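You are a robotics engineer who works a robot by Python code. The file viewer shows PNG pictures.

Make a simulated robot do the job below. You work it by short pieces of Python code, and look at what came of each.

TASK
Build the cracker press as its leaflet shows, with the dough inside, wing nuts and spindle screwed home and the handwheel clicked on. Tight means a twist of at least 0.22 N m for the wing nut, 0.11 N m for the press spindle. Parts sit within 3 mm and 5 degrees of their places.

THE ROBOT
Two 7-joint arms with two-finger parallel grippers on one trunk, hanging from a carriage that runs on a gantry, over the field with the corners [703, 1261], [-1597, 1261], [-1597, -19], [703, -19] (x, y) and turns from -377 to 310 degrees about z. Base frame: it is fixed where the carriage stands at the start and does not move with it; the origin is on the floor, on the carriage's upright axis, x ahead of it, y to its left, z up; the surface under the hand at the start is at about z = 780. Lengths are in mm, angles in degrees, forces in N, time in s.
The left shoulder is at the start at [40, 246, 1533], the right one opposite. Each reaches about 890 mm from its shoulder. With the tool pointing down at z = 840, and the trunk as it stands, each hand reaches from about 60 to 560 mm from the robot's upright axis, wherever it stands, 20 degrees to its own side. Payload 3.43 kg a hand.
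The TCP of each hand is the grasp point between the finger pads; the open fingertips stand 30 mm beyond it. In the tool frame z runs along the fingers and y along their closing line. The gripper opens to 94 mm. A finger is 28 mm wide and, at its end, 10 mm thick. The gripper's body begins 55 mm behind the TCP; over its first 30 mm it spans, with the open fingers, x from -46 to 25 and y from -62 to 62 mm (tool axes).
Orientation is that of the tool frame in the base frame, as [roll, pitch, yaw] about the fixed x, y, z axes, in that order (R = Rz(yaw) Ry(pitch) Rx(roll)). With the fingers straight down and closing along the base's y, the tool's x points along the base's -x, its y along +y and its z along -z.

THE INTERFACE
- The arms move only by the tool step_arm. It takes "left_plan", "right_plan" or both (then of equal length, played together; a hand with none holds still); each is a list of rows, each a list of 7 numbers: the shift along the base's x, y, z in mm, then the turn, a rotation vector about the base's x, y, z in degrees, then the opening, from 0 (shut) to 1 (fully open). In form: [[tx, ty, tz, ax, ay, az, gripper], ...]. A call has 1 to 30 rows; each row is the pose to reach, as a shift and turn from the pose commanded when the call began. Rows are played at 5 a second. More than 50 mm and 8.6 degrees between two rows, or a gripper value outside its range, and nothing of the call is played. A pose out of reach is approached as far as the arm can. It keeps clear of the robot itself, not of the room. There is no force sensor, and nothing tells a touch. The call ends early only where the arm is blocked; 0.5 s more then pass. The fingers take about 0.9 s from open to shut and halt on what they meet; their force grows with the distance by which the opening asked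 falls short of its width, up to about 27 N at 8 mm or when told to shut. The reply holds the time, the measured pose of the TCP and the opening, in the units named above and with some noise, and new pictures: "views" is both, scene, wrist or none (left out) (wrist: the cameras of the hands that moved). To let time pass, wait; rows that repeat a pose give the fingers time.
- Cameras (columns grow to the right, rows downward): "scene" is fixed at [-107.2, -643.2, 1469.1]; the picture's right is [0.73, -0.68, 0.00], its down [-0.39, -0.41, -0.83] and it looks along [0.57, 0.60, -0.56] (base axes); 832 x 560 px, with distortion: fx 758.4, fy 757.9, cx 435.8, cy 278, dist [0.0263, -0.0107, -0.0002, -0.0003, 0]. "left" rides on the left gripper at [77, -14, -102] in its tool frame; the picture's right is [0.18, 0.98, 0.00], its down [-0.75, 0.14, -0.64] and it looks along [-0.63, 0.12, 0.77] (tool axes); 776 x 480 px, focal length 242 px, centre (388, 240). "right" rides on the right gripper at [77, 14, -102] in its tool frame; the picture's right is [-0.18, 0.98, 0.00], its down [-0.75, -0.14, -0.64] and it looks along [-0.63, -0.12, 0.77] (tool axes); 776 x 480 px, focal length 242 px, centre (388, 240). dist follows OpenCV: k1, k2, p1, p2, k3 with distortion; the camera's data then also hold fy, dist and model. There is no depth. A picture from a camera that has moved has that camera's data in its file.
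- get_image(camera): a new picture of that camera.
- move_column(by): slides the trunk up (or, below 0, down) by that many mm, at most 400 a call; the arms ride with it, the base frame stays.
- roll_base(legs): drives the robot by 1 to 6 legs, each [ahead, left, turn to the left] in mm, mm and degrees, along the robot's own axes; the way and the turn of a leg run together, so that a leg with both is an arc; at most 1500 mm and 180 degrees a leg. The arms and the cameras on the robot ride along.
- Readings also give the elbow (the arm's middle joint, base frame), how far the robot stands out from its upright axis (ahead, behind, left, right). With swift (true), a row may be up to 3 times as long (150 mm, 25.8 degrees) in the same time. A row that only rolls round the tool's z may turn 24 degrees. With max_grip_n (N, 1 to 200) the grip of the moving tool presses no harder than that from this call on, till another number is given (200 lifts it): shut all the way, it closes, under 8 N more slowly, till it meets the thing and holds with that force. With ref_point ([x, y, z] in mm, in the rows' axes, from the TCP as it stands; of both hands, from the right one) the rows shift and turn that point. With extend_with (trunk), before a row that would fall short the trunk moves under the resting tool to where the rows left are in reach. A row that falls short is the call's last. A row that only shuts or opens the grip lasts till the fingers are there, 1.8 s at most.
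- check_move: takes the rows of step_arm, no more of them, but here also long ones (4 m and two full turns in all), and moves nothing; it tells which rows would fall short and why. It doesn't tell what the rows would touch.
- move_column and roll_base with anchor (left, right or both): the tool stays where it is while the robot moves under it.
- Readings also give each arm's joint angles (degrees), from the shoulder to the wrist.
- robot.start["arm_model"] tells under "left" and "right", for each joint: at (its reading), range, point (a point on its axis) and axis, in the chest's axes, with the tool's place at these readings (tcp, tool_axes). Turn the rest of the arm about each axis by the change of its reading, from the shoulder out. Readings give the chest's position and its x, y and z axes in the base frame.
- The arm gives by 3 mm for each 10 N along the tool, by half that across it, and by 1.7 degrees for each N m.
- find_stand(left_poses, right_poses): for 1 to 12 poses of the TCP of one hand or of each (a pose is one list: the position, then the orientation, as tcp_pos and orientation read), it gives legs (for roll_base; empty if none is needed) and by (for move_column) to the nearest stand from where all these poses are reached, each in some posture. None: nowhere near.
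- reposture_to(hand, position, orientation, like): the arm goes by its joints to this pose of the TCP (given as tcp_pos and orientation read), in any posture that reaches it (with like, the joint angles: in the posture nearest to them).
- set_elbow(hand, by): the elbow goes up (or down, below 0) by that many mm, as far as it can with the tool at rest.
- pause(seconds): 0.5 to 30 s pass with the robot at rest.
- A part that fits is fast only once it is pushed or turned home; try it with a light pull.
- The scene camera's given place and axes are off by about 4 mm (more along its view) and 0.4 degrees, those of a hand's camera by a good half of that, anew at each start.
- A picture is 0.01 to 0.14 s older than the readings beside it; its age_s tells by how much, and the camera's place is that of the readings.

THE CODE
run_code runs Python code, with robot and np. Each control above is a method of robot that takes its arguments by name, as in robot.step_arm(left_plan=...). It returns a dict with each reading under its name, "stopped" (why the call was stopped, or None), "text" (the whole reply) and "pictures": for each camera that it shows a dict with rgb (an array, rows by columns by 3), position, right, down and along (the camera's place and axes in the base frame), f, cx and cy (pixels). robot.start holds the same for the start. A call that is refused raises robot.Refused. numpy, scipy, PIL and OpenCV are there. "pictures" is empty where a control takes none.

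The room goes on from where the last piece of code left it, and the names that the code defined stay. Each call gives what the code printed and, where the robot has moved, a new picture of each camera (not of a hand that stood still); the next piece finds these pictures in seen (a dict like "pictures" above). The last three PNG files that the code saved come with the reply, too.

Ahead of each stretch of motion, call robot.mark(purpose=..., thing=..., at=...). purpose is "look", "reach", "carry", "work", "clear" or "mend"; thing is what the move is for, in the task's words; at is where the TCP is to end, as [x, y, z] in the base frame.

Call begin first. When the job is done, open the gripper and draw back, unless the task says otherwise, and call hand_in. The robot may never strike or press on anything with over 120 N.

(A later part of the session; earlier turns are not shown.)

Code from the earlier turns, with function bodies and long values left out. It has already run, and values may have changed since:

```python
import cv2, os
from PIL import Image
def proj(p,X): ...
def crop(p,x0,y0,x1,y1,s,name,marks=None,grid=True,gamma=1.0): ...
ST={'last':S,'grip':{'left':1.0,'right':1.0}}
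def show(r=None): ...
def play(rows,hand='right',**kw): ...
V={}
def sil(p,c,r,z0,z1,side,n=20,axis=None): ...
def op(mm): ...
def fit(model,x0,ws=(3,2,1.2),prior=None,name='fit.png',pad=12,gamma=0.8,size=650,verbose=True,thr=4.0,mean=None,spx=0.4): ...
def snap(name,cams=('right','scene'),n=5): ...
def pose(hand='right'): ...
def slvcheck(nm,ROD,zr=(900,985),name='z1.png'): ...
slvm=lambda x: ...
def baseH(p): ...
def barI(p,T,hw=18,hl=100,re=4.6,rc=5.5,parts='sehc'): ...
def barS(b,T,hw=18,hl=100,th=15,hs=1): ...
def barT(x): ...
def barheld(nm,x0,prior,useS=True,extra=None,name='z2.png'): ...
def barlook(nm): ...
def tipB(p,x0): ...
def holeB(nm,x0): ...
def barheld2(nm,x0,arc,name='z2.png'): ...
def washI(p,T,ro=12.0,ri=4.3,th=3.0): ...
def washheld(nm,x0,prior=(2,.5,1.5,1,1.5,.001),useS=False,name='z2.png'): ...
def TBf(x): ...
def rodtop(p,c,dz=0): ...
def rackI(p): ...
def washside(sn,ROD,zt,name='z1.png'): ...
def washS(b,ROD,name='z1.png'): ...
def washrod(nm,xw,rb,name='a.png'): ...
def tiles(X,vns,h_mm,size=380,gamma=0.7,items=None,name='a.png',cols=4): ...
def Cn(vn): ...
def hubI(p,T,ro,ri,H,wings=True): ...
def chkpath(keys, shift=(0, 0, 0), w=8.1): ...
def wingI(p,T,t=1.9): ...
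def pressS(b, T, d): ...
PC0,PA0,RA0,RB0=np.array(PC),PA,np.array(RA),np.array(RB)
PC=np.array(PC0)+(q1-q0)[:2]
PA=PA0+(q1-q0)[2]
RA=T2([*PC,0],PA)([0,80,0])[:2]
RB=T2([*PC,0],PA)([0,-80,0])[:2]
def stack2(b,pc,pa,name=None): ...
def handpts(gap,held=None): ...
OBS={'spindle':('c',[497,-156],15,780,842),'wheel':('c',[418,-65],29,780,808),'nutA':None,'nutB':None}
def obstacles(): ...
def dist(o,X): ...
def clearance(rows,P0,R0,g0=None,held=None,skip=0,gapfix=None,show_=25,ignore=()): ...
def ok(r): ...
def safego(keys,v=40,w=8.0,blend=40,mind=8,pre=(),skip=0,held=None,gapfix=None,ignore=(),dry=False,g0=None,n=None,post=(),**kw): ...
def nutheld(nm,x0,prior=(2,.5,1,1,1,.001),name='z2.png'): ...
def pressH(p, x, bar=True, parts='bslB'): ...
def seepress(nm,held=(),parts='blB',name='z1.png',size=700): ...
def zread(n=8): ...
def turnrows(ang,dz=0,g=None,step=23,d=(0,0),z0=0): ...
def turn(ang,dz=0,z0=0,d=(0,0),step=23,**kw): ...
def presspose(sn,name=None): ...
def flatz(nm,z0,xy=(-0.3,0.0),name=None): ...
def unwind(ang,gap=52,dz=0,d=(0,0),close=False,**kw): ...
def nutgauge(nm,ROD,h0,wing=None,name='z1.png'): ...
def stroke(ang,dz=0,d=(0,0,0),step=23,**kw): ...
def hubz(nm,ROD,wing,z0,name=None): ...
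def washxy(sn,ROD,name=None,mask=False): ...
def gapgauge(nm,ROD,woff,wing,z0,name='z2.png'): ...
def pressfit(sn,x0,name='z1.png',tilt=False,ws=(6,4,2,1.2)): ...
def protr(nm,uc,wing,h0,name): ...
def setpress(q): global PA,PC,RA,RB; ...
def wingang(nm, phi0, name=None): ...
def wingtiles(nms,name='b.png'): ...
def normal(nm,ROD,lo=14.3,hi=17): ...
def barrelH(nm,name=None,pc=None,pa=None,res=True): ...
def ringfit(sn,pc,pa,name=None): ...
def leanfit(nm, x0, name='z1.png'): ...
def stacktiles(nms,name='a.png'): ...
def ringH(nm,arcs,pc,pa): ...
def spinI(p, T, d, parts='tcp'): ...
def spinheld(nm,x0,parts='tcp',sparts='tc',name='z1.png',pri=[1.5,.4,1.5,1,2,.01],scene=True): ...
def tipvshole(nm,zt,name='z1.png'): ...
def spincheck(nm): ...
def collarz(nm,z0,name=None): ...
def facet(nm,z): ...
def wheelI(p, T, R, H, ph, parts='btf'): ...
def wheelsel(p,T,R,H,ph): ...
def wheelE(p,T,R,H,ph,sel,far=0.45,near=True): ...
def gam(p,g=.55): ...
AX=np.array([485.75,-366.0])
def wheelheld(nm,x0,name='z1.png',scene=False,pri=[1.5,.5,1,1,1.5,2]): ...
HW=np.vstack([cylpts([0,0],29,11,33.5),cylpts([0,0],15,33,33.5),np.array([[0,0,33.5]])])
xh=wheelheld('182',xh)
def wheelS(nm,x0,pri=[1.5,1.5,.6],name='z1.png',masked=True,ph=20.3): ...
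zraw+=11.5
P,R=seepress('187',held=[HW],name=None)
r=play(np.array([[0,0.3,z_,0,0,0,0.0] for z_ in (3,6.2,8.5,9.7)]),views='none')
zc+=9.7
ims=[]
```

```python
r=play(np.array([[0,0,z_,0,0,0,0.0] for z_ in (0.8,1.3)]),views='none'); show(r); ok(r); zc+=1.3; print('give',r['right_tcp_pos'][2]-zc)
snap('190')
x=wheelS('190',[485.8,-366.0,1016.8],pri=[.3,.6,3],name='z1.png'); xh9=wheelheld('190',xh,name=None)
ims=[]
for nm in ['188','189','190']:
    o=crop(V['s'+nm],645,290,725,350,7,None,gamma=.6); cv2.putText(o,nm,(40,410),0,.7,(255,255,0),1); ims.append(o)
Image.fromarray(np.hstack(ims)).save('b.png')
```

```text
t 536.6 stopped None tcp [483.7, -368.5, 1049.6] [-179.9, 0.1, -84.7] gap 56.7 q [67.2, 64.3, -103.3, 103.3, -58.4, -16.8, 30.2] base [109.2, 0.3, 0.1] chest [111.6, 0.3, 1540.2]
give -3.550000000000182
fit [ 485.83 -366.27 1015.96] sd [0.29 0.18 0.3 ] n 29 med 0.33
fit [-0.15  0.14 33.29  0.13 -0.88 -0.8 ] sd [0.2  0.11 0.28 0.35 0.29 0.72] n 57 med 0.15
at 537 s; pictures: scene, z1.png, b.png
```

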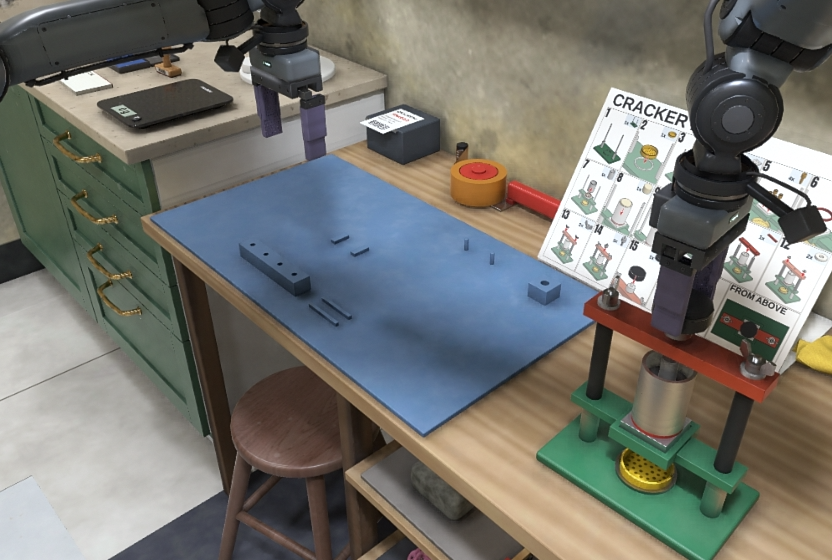

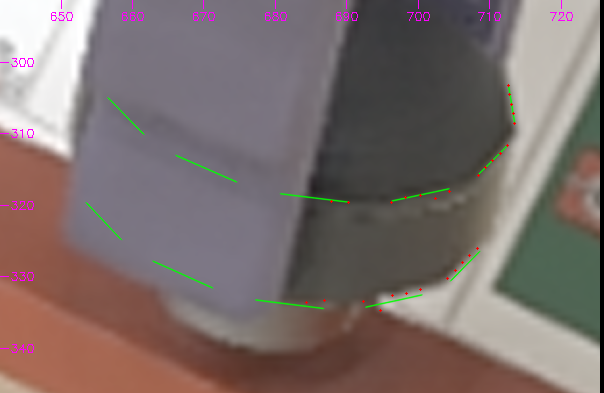

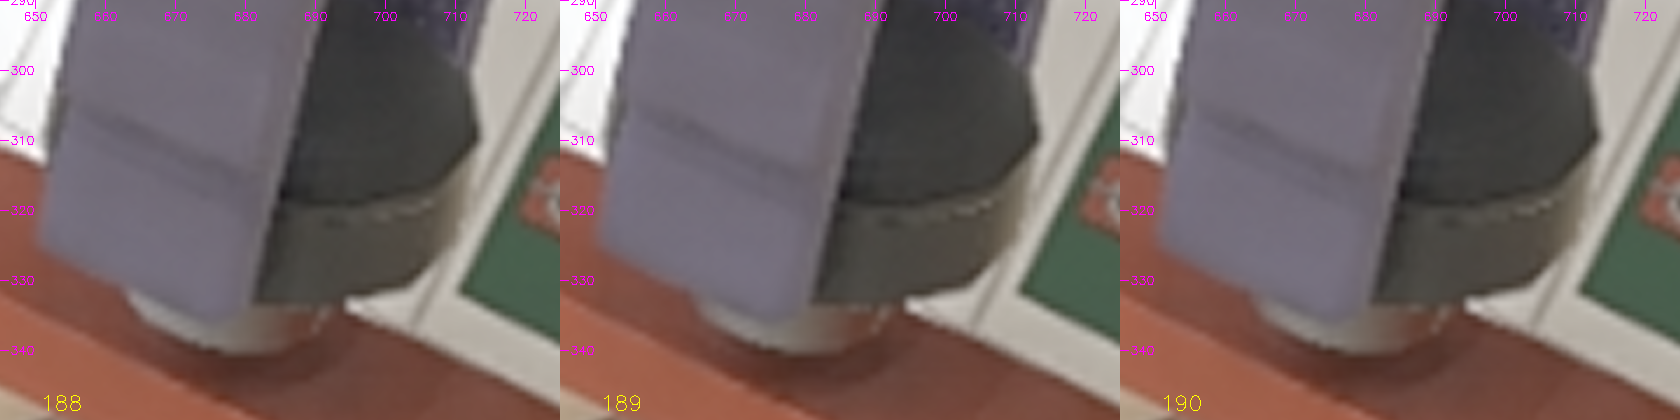

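```python
tg=np.array([360.,-345.,1105.])
robot.mark(purpose='clear',thing='handwheel',at=tg.tolist())
OBS['wheel']=('c',AX,29,1015,1038)
P,R=pose()
keys=[(np.r_[P[:2],1092],None,op(88)),(tg,None,1.0)]
pre=[[0,0,-2.8,0,0,0,0.0],[0,0,-2.8,0,0,0,op(84)]]
safego(keys,v=40,blend=16,pre=pre,g0=op(84),skip=2,mind=7)
snap('191')
q=pressfit('s191',np.r_[PC,PA],None); print('press moved',q[:3]-np.r_[PC,PA],'from start',np.linalg.norm(q[:2]-PC0))
x,y=stack2(Cn('s191'),PC,PA,None); ringfit('s191',PC,PA,None)
x=wheelS('191',[485.8,-366.0,1016],pri=[.5,.6,3],name=None,masked=False)
Image.fromarray(crop(V['s191'],525,255,800,560,3.6,None,gamma=.75)).save('a.png')
tiles(np.r_[PC,915.],['r191'],130,size=1000,cols=1,name='b.png')
```

```text
clearance {'wheel': (10.8, 4)}
8 rows; every row is in reach
t 539.2 stopped None tcp [360.9, -346.0, 1108.2] [-179.7, 0.2, -85.2] gap 92.8 q [64.8, 79.8, -102.2, 131.5, -62.9, -27.1, 40.6] base [109.2, 0.4, 0.1] chest [111.7, 0.1, 1540.3]
TCP [ 360.64 -345.31 1108.5 ] rot [-0.14 -0.37 94.89]
fit [ 485.88 -366.07    3.37    0.      0.      0.  ] sd [0.07 0.05 0.06 0.   0.   0.  ] n 244 med 0.16
press moved [ 0.11 -0.18  0.11] from start 15.451169286249655
barrel [-0.03 -0.44] [-0.15  0.42] die [-0.43  0.35] -0.27951182013062414
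fit [1.41 0.25] sd [0.19 0.16] n 19 med 0.04
fit [ 485.91 -366.15 1016.58] sd [0.46 0.23 0.38] n 55 med 0.16
at 539 s; pictures: scene, right, a.png, b.png
```

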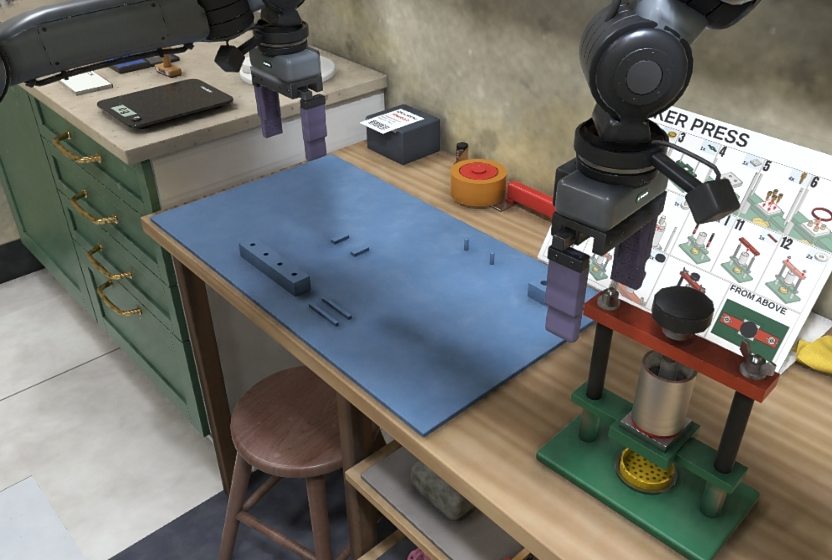

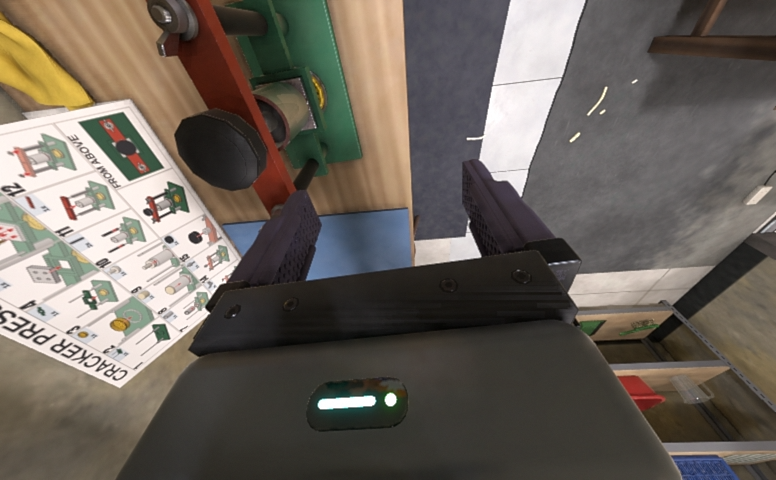

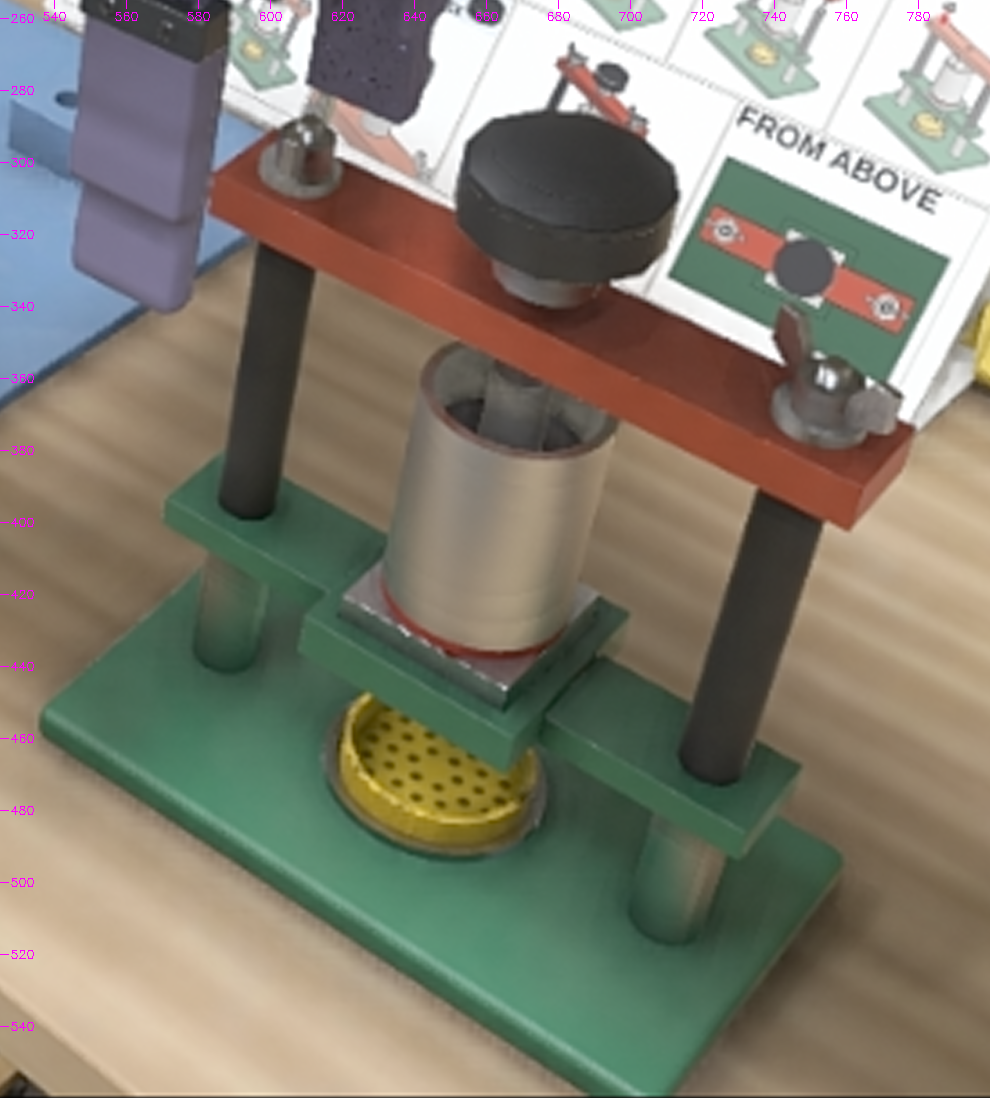

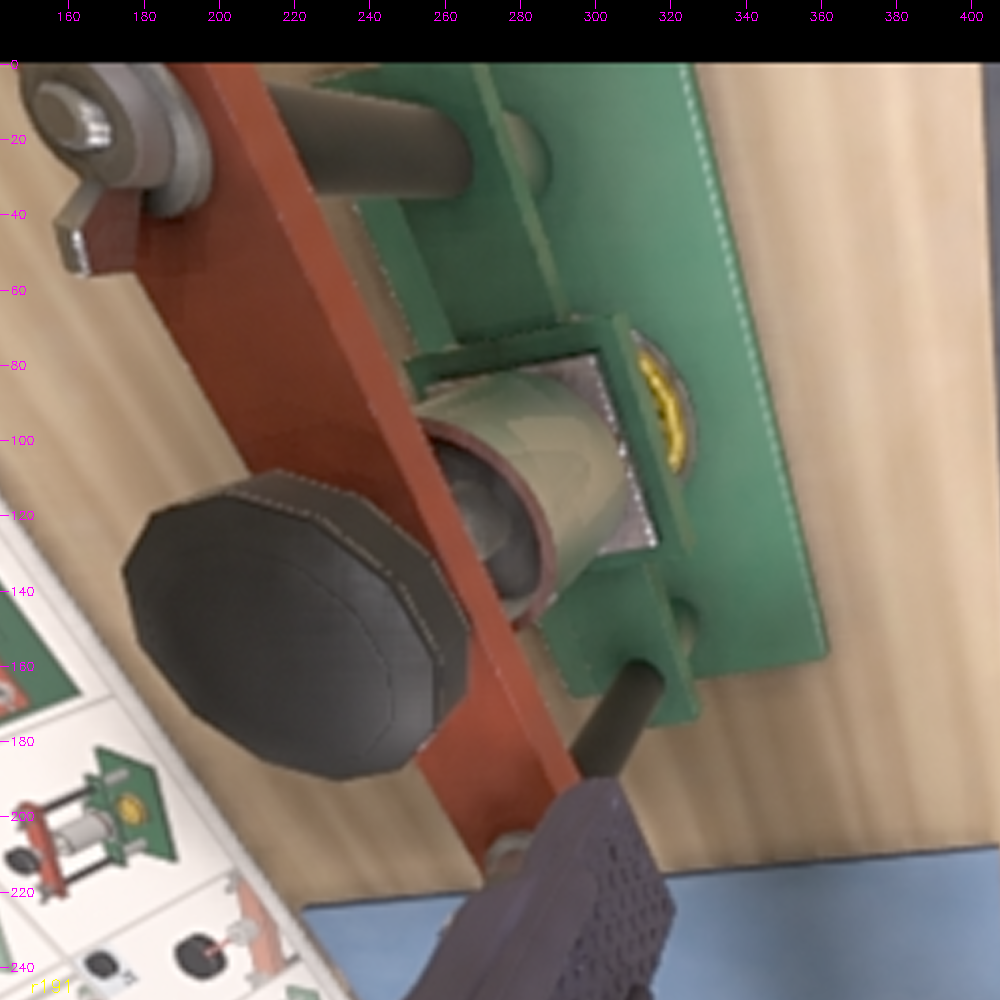

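```python
s0=robot.start['pictures']['scene']['rgb'].astype(np.uint8); s1=np.clip(V['s191']['rgb'],0,255).astype(np.uint8)
Image.fromarray(np.hstack([s0,s1])).save('a.png')
b=Cn('s191'); A=np.degrees(np.arctan2(*(b['position'][:2]-PC)[::-1]))
# piston stem sideways offset from the press axis
e=np.array([-np.sin(np.radians(A)),np.cos(np.radians(A))])
x=fit(lambda x:[(b,sil(b,PC+e*x[0],x[1],947,960,s_,10)) for s_ in (1,-1)],[0,9],prior=[3,1],ws=(2.5,1.5,1.2),name=None,thr=1.5); print('piston stem side offset',x)
ims=[]
for sn,pc in [('s100',PC0),('s191',PC)]:
    u=proj(Cn(sn),np.array([[*pc,806.]]))[0]; o=crop(V[sn],int(u[0]-40),int(u[1]-28),int(u[0]+40),int(u[1]+30),7,None,gamma=.8); ims.append(o)
for vn,R_ in [('r169',RA),('r179',RB)]:
    u=proj(Cn(vn),np.array([[*R_,1005.]]))[0]; o=crop(V[vn],max(0,int(u[0]-50)),0,int(u[0]+50),90,4.5,None,gamma=.8); ims.append(cv2.resize(o,(450,ims[0].shape[0])))
Image.fromarray(np.hstack(ims)).save('b.png')
print(ST['last']['left_finger_gap'],ST['last']['right_finger_gap'])
```

```text
fit [-0.07  8.67] sd [0.13 0.13] n 20 med 0.23
piston stem side offset [-0.07  8.67]
93.9 92.8
at 539 s; pictures: a.png
```

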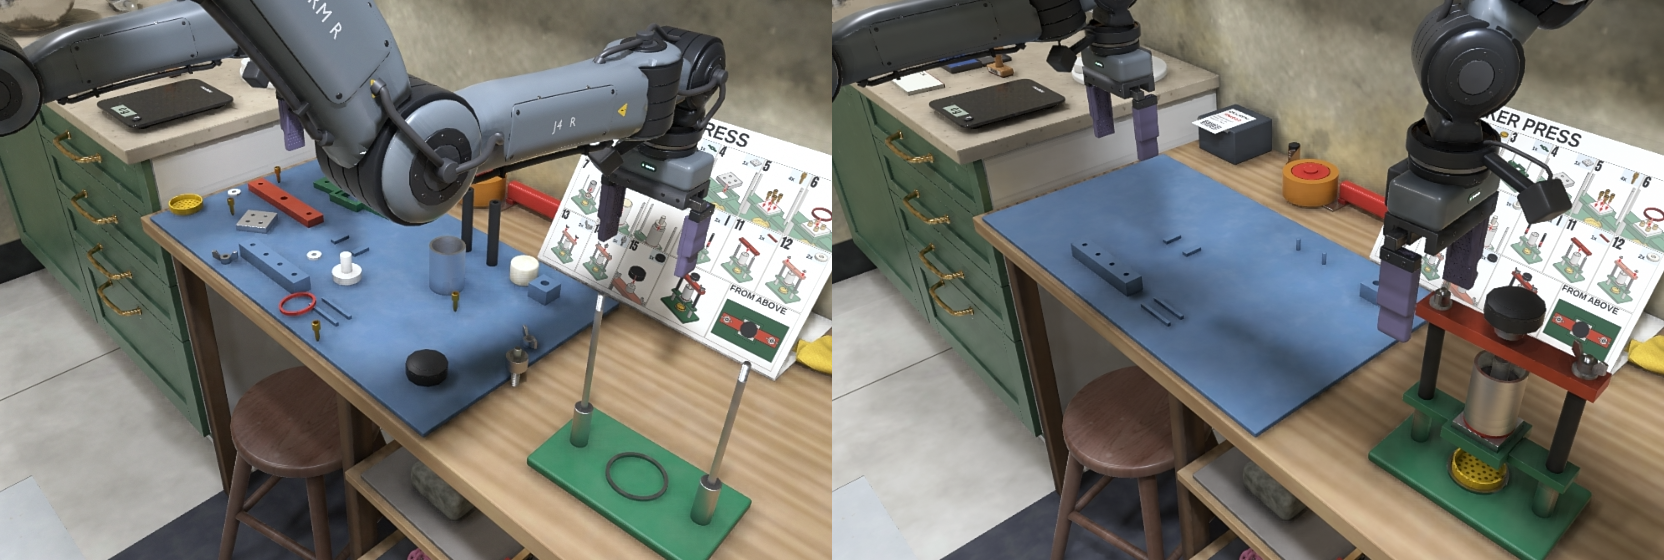

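```python
Image.fromarray(np.hstack(ims[:2])).save('a.png'); Image.fromarray(np.hstack(ims[2:])).save('b.png')
for nm in ['139','151','167','180','191']:
    if 's'+nm in V: pass
ims2=[]
for sn,R_ in [('s167',RA),('s191',RA),('s167',RB),('s191',RB)]:
    u=proj(Cn(sn),np.array([[*R_,1005.]]))[0]; ims2.append(crop(V[sn],int(u[0]-26),int(u[1]-28),int(u[0]+26),int(u[1]+24),8,None,gamma=.7))
Image.fromarray(np.hstack(ims2)).save('z1.png')
```

```text
at 539 s; pictures: a.png, b.png, z1.png
```

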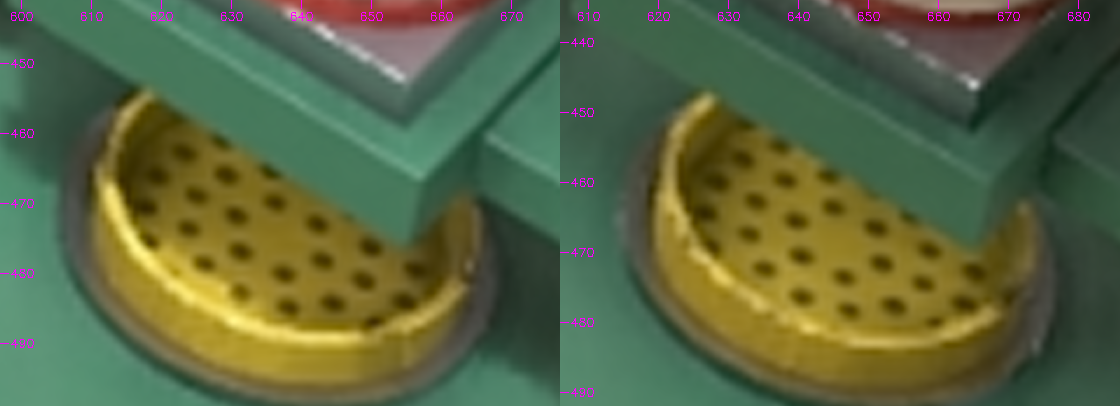

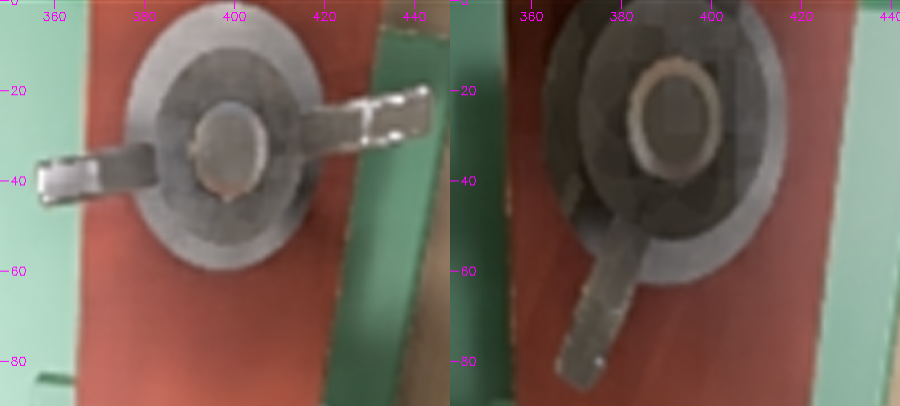

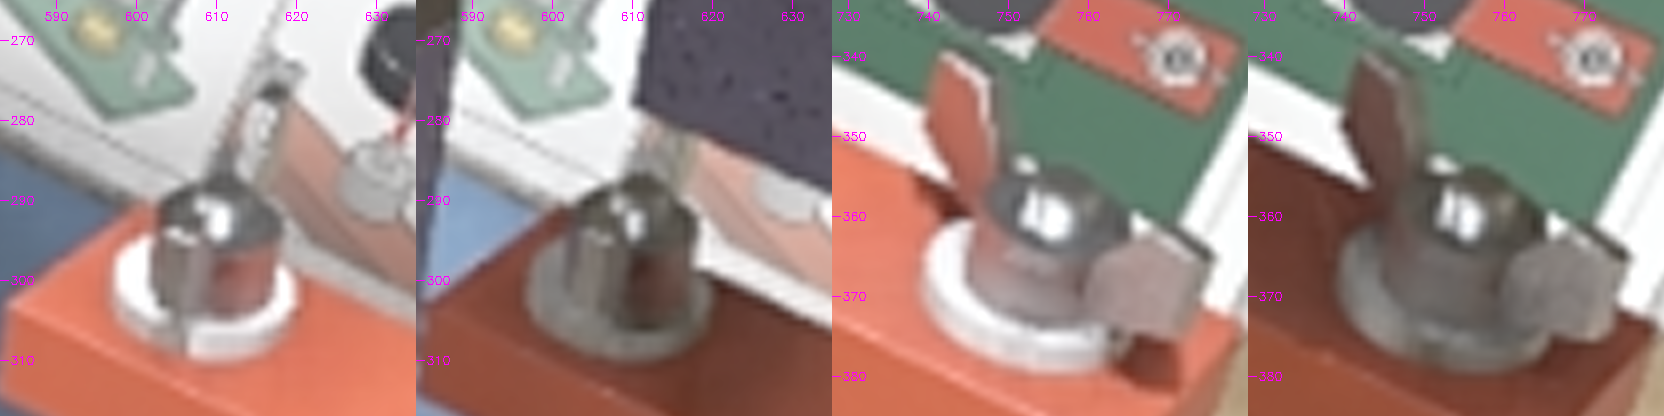

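Request:
hand_in()

```text
Handed in.
```

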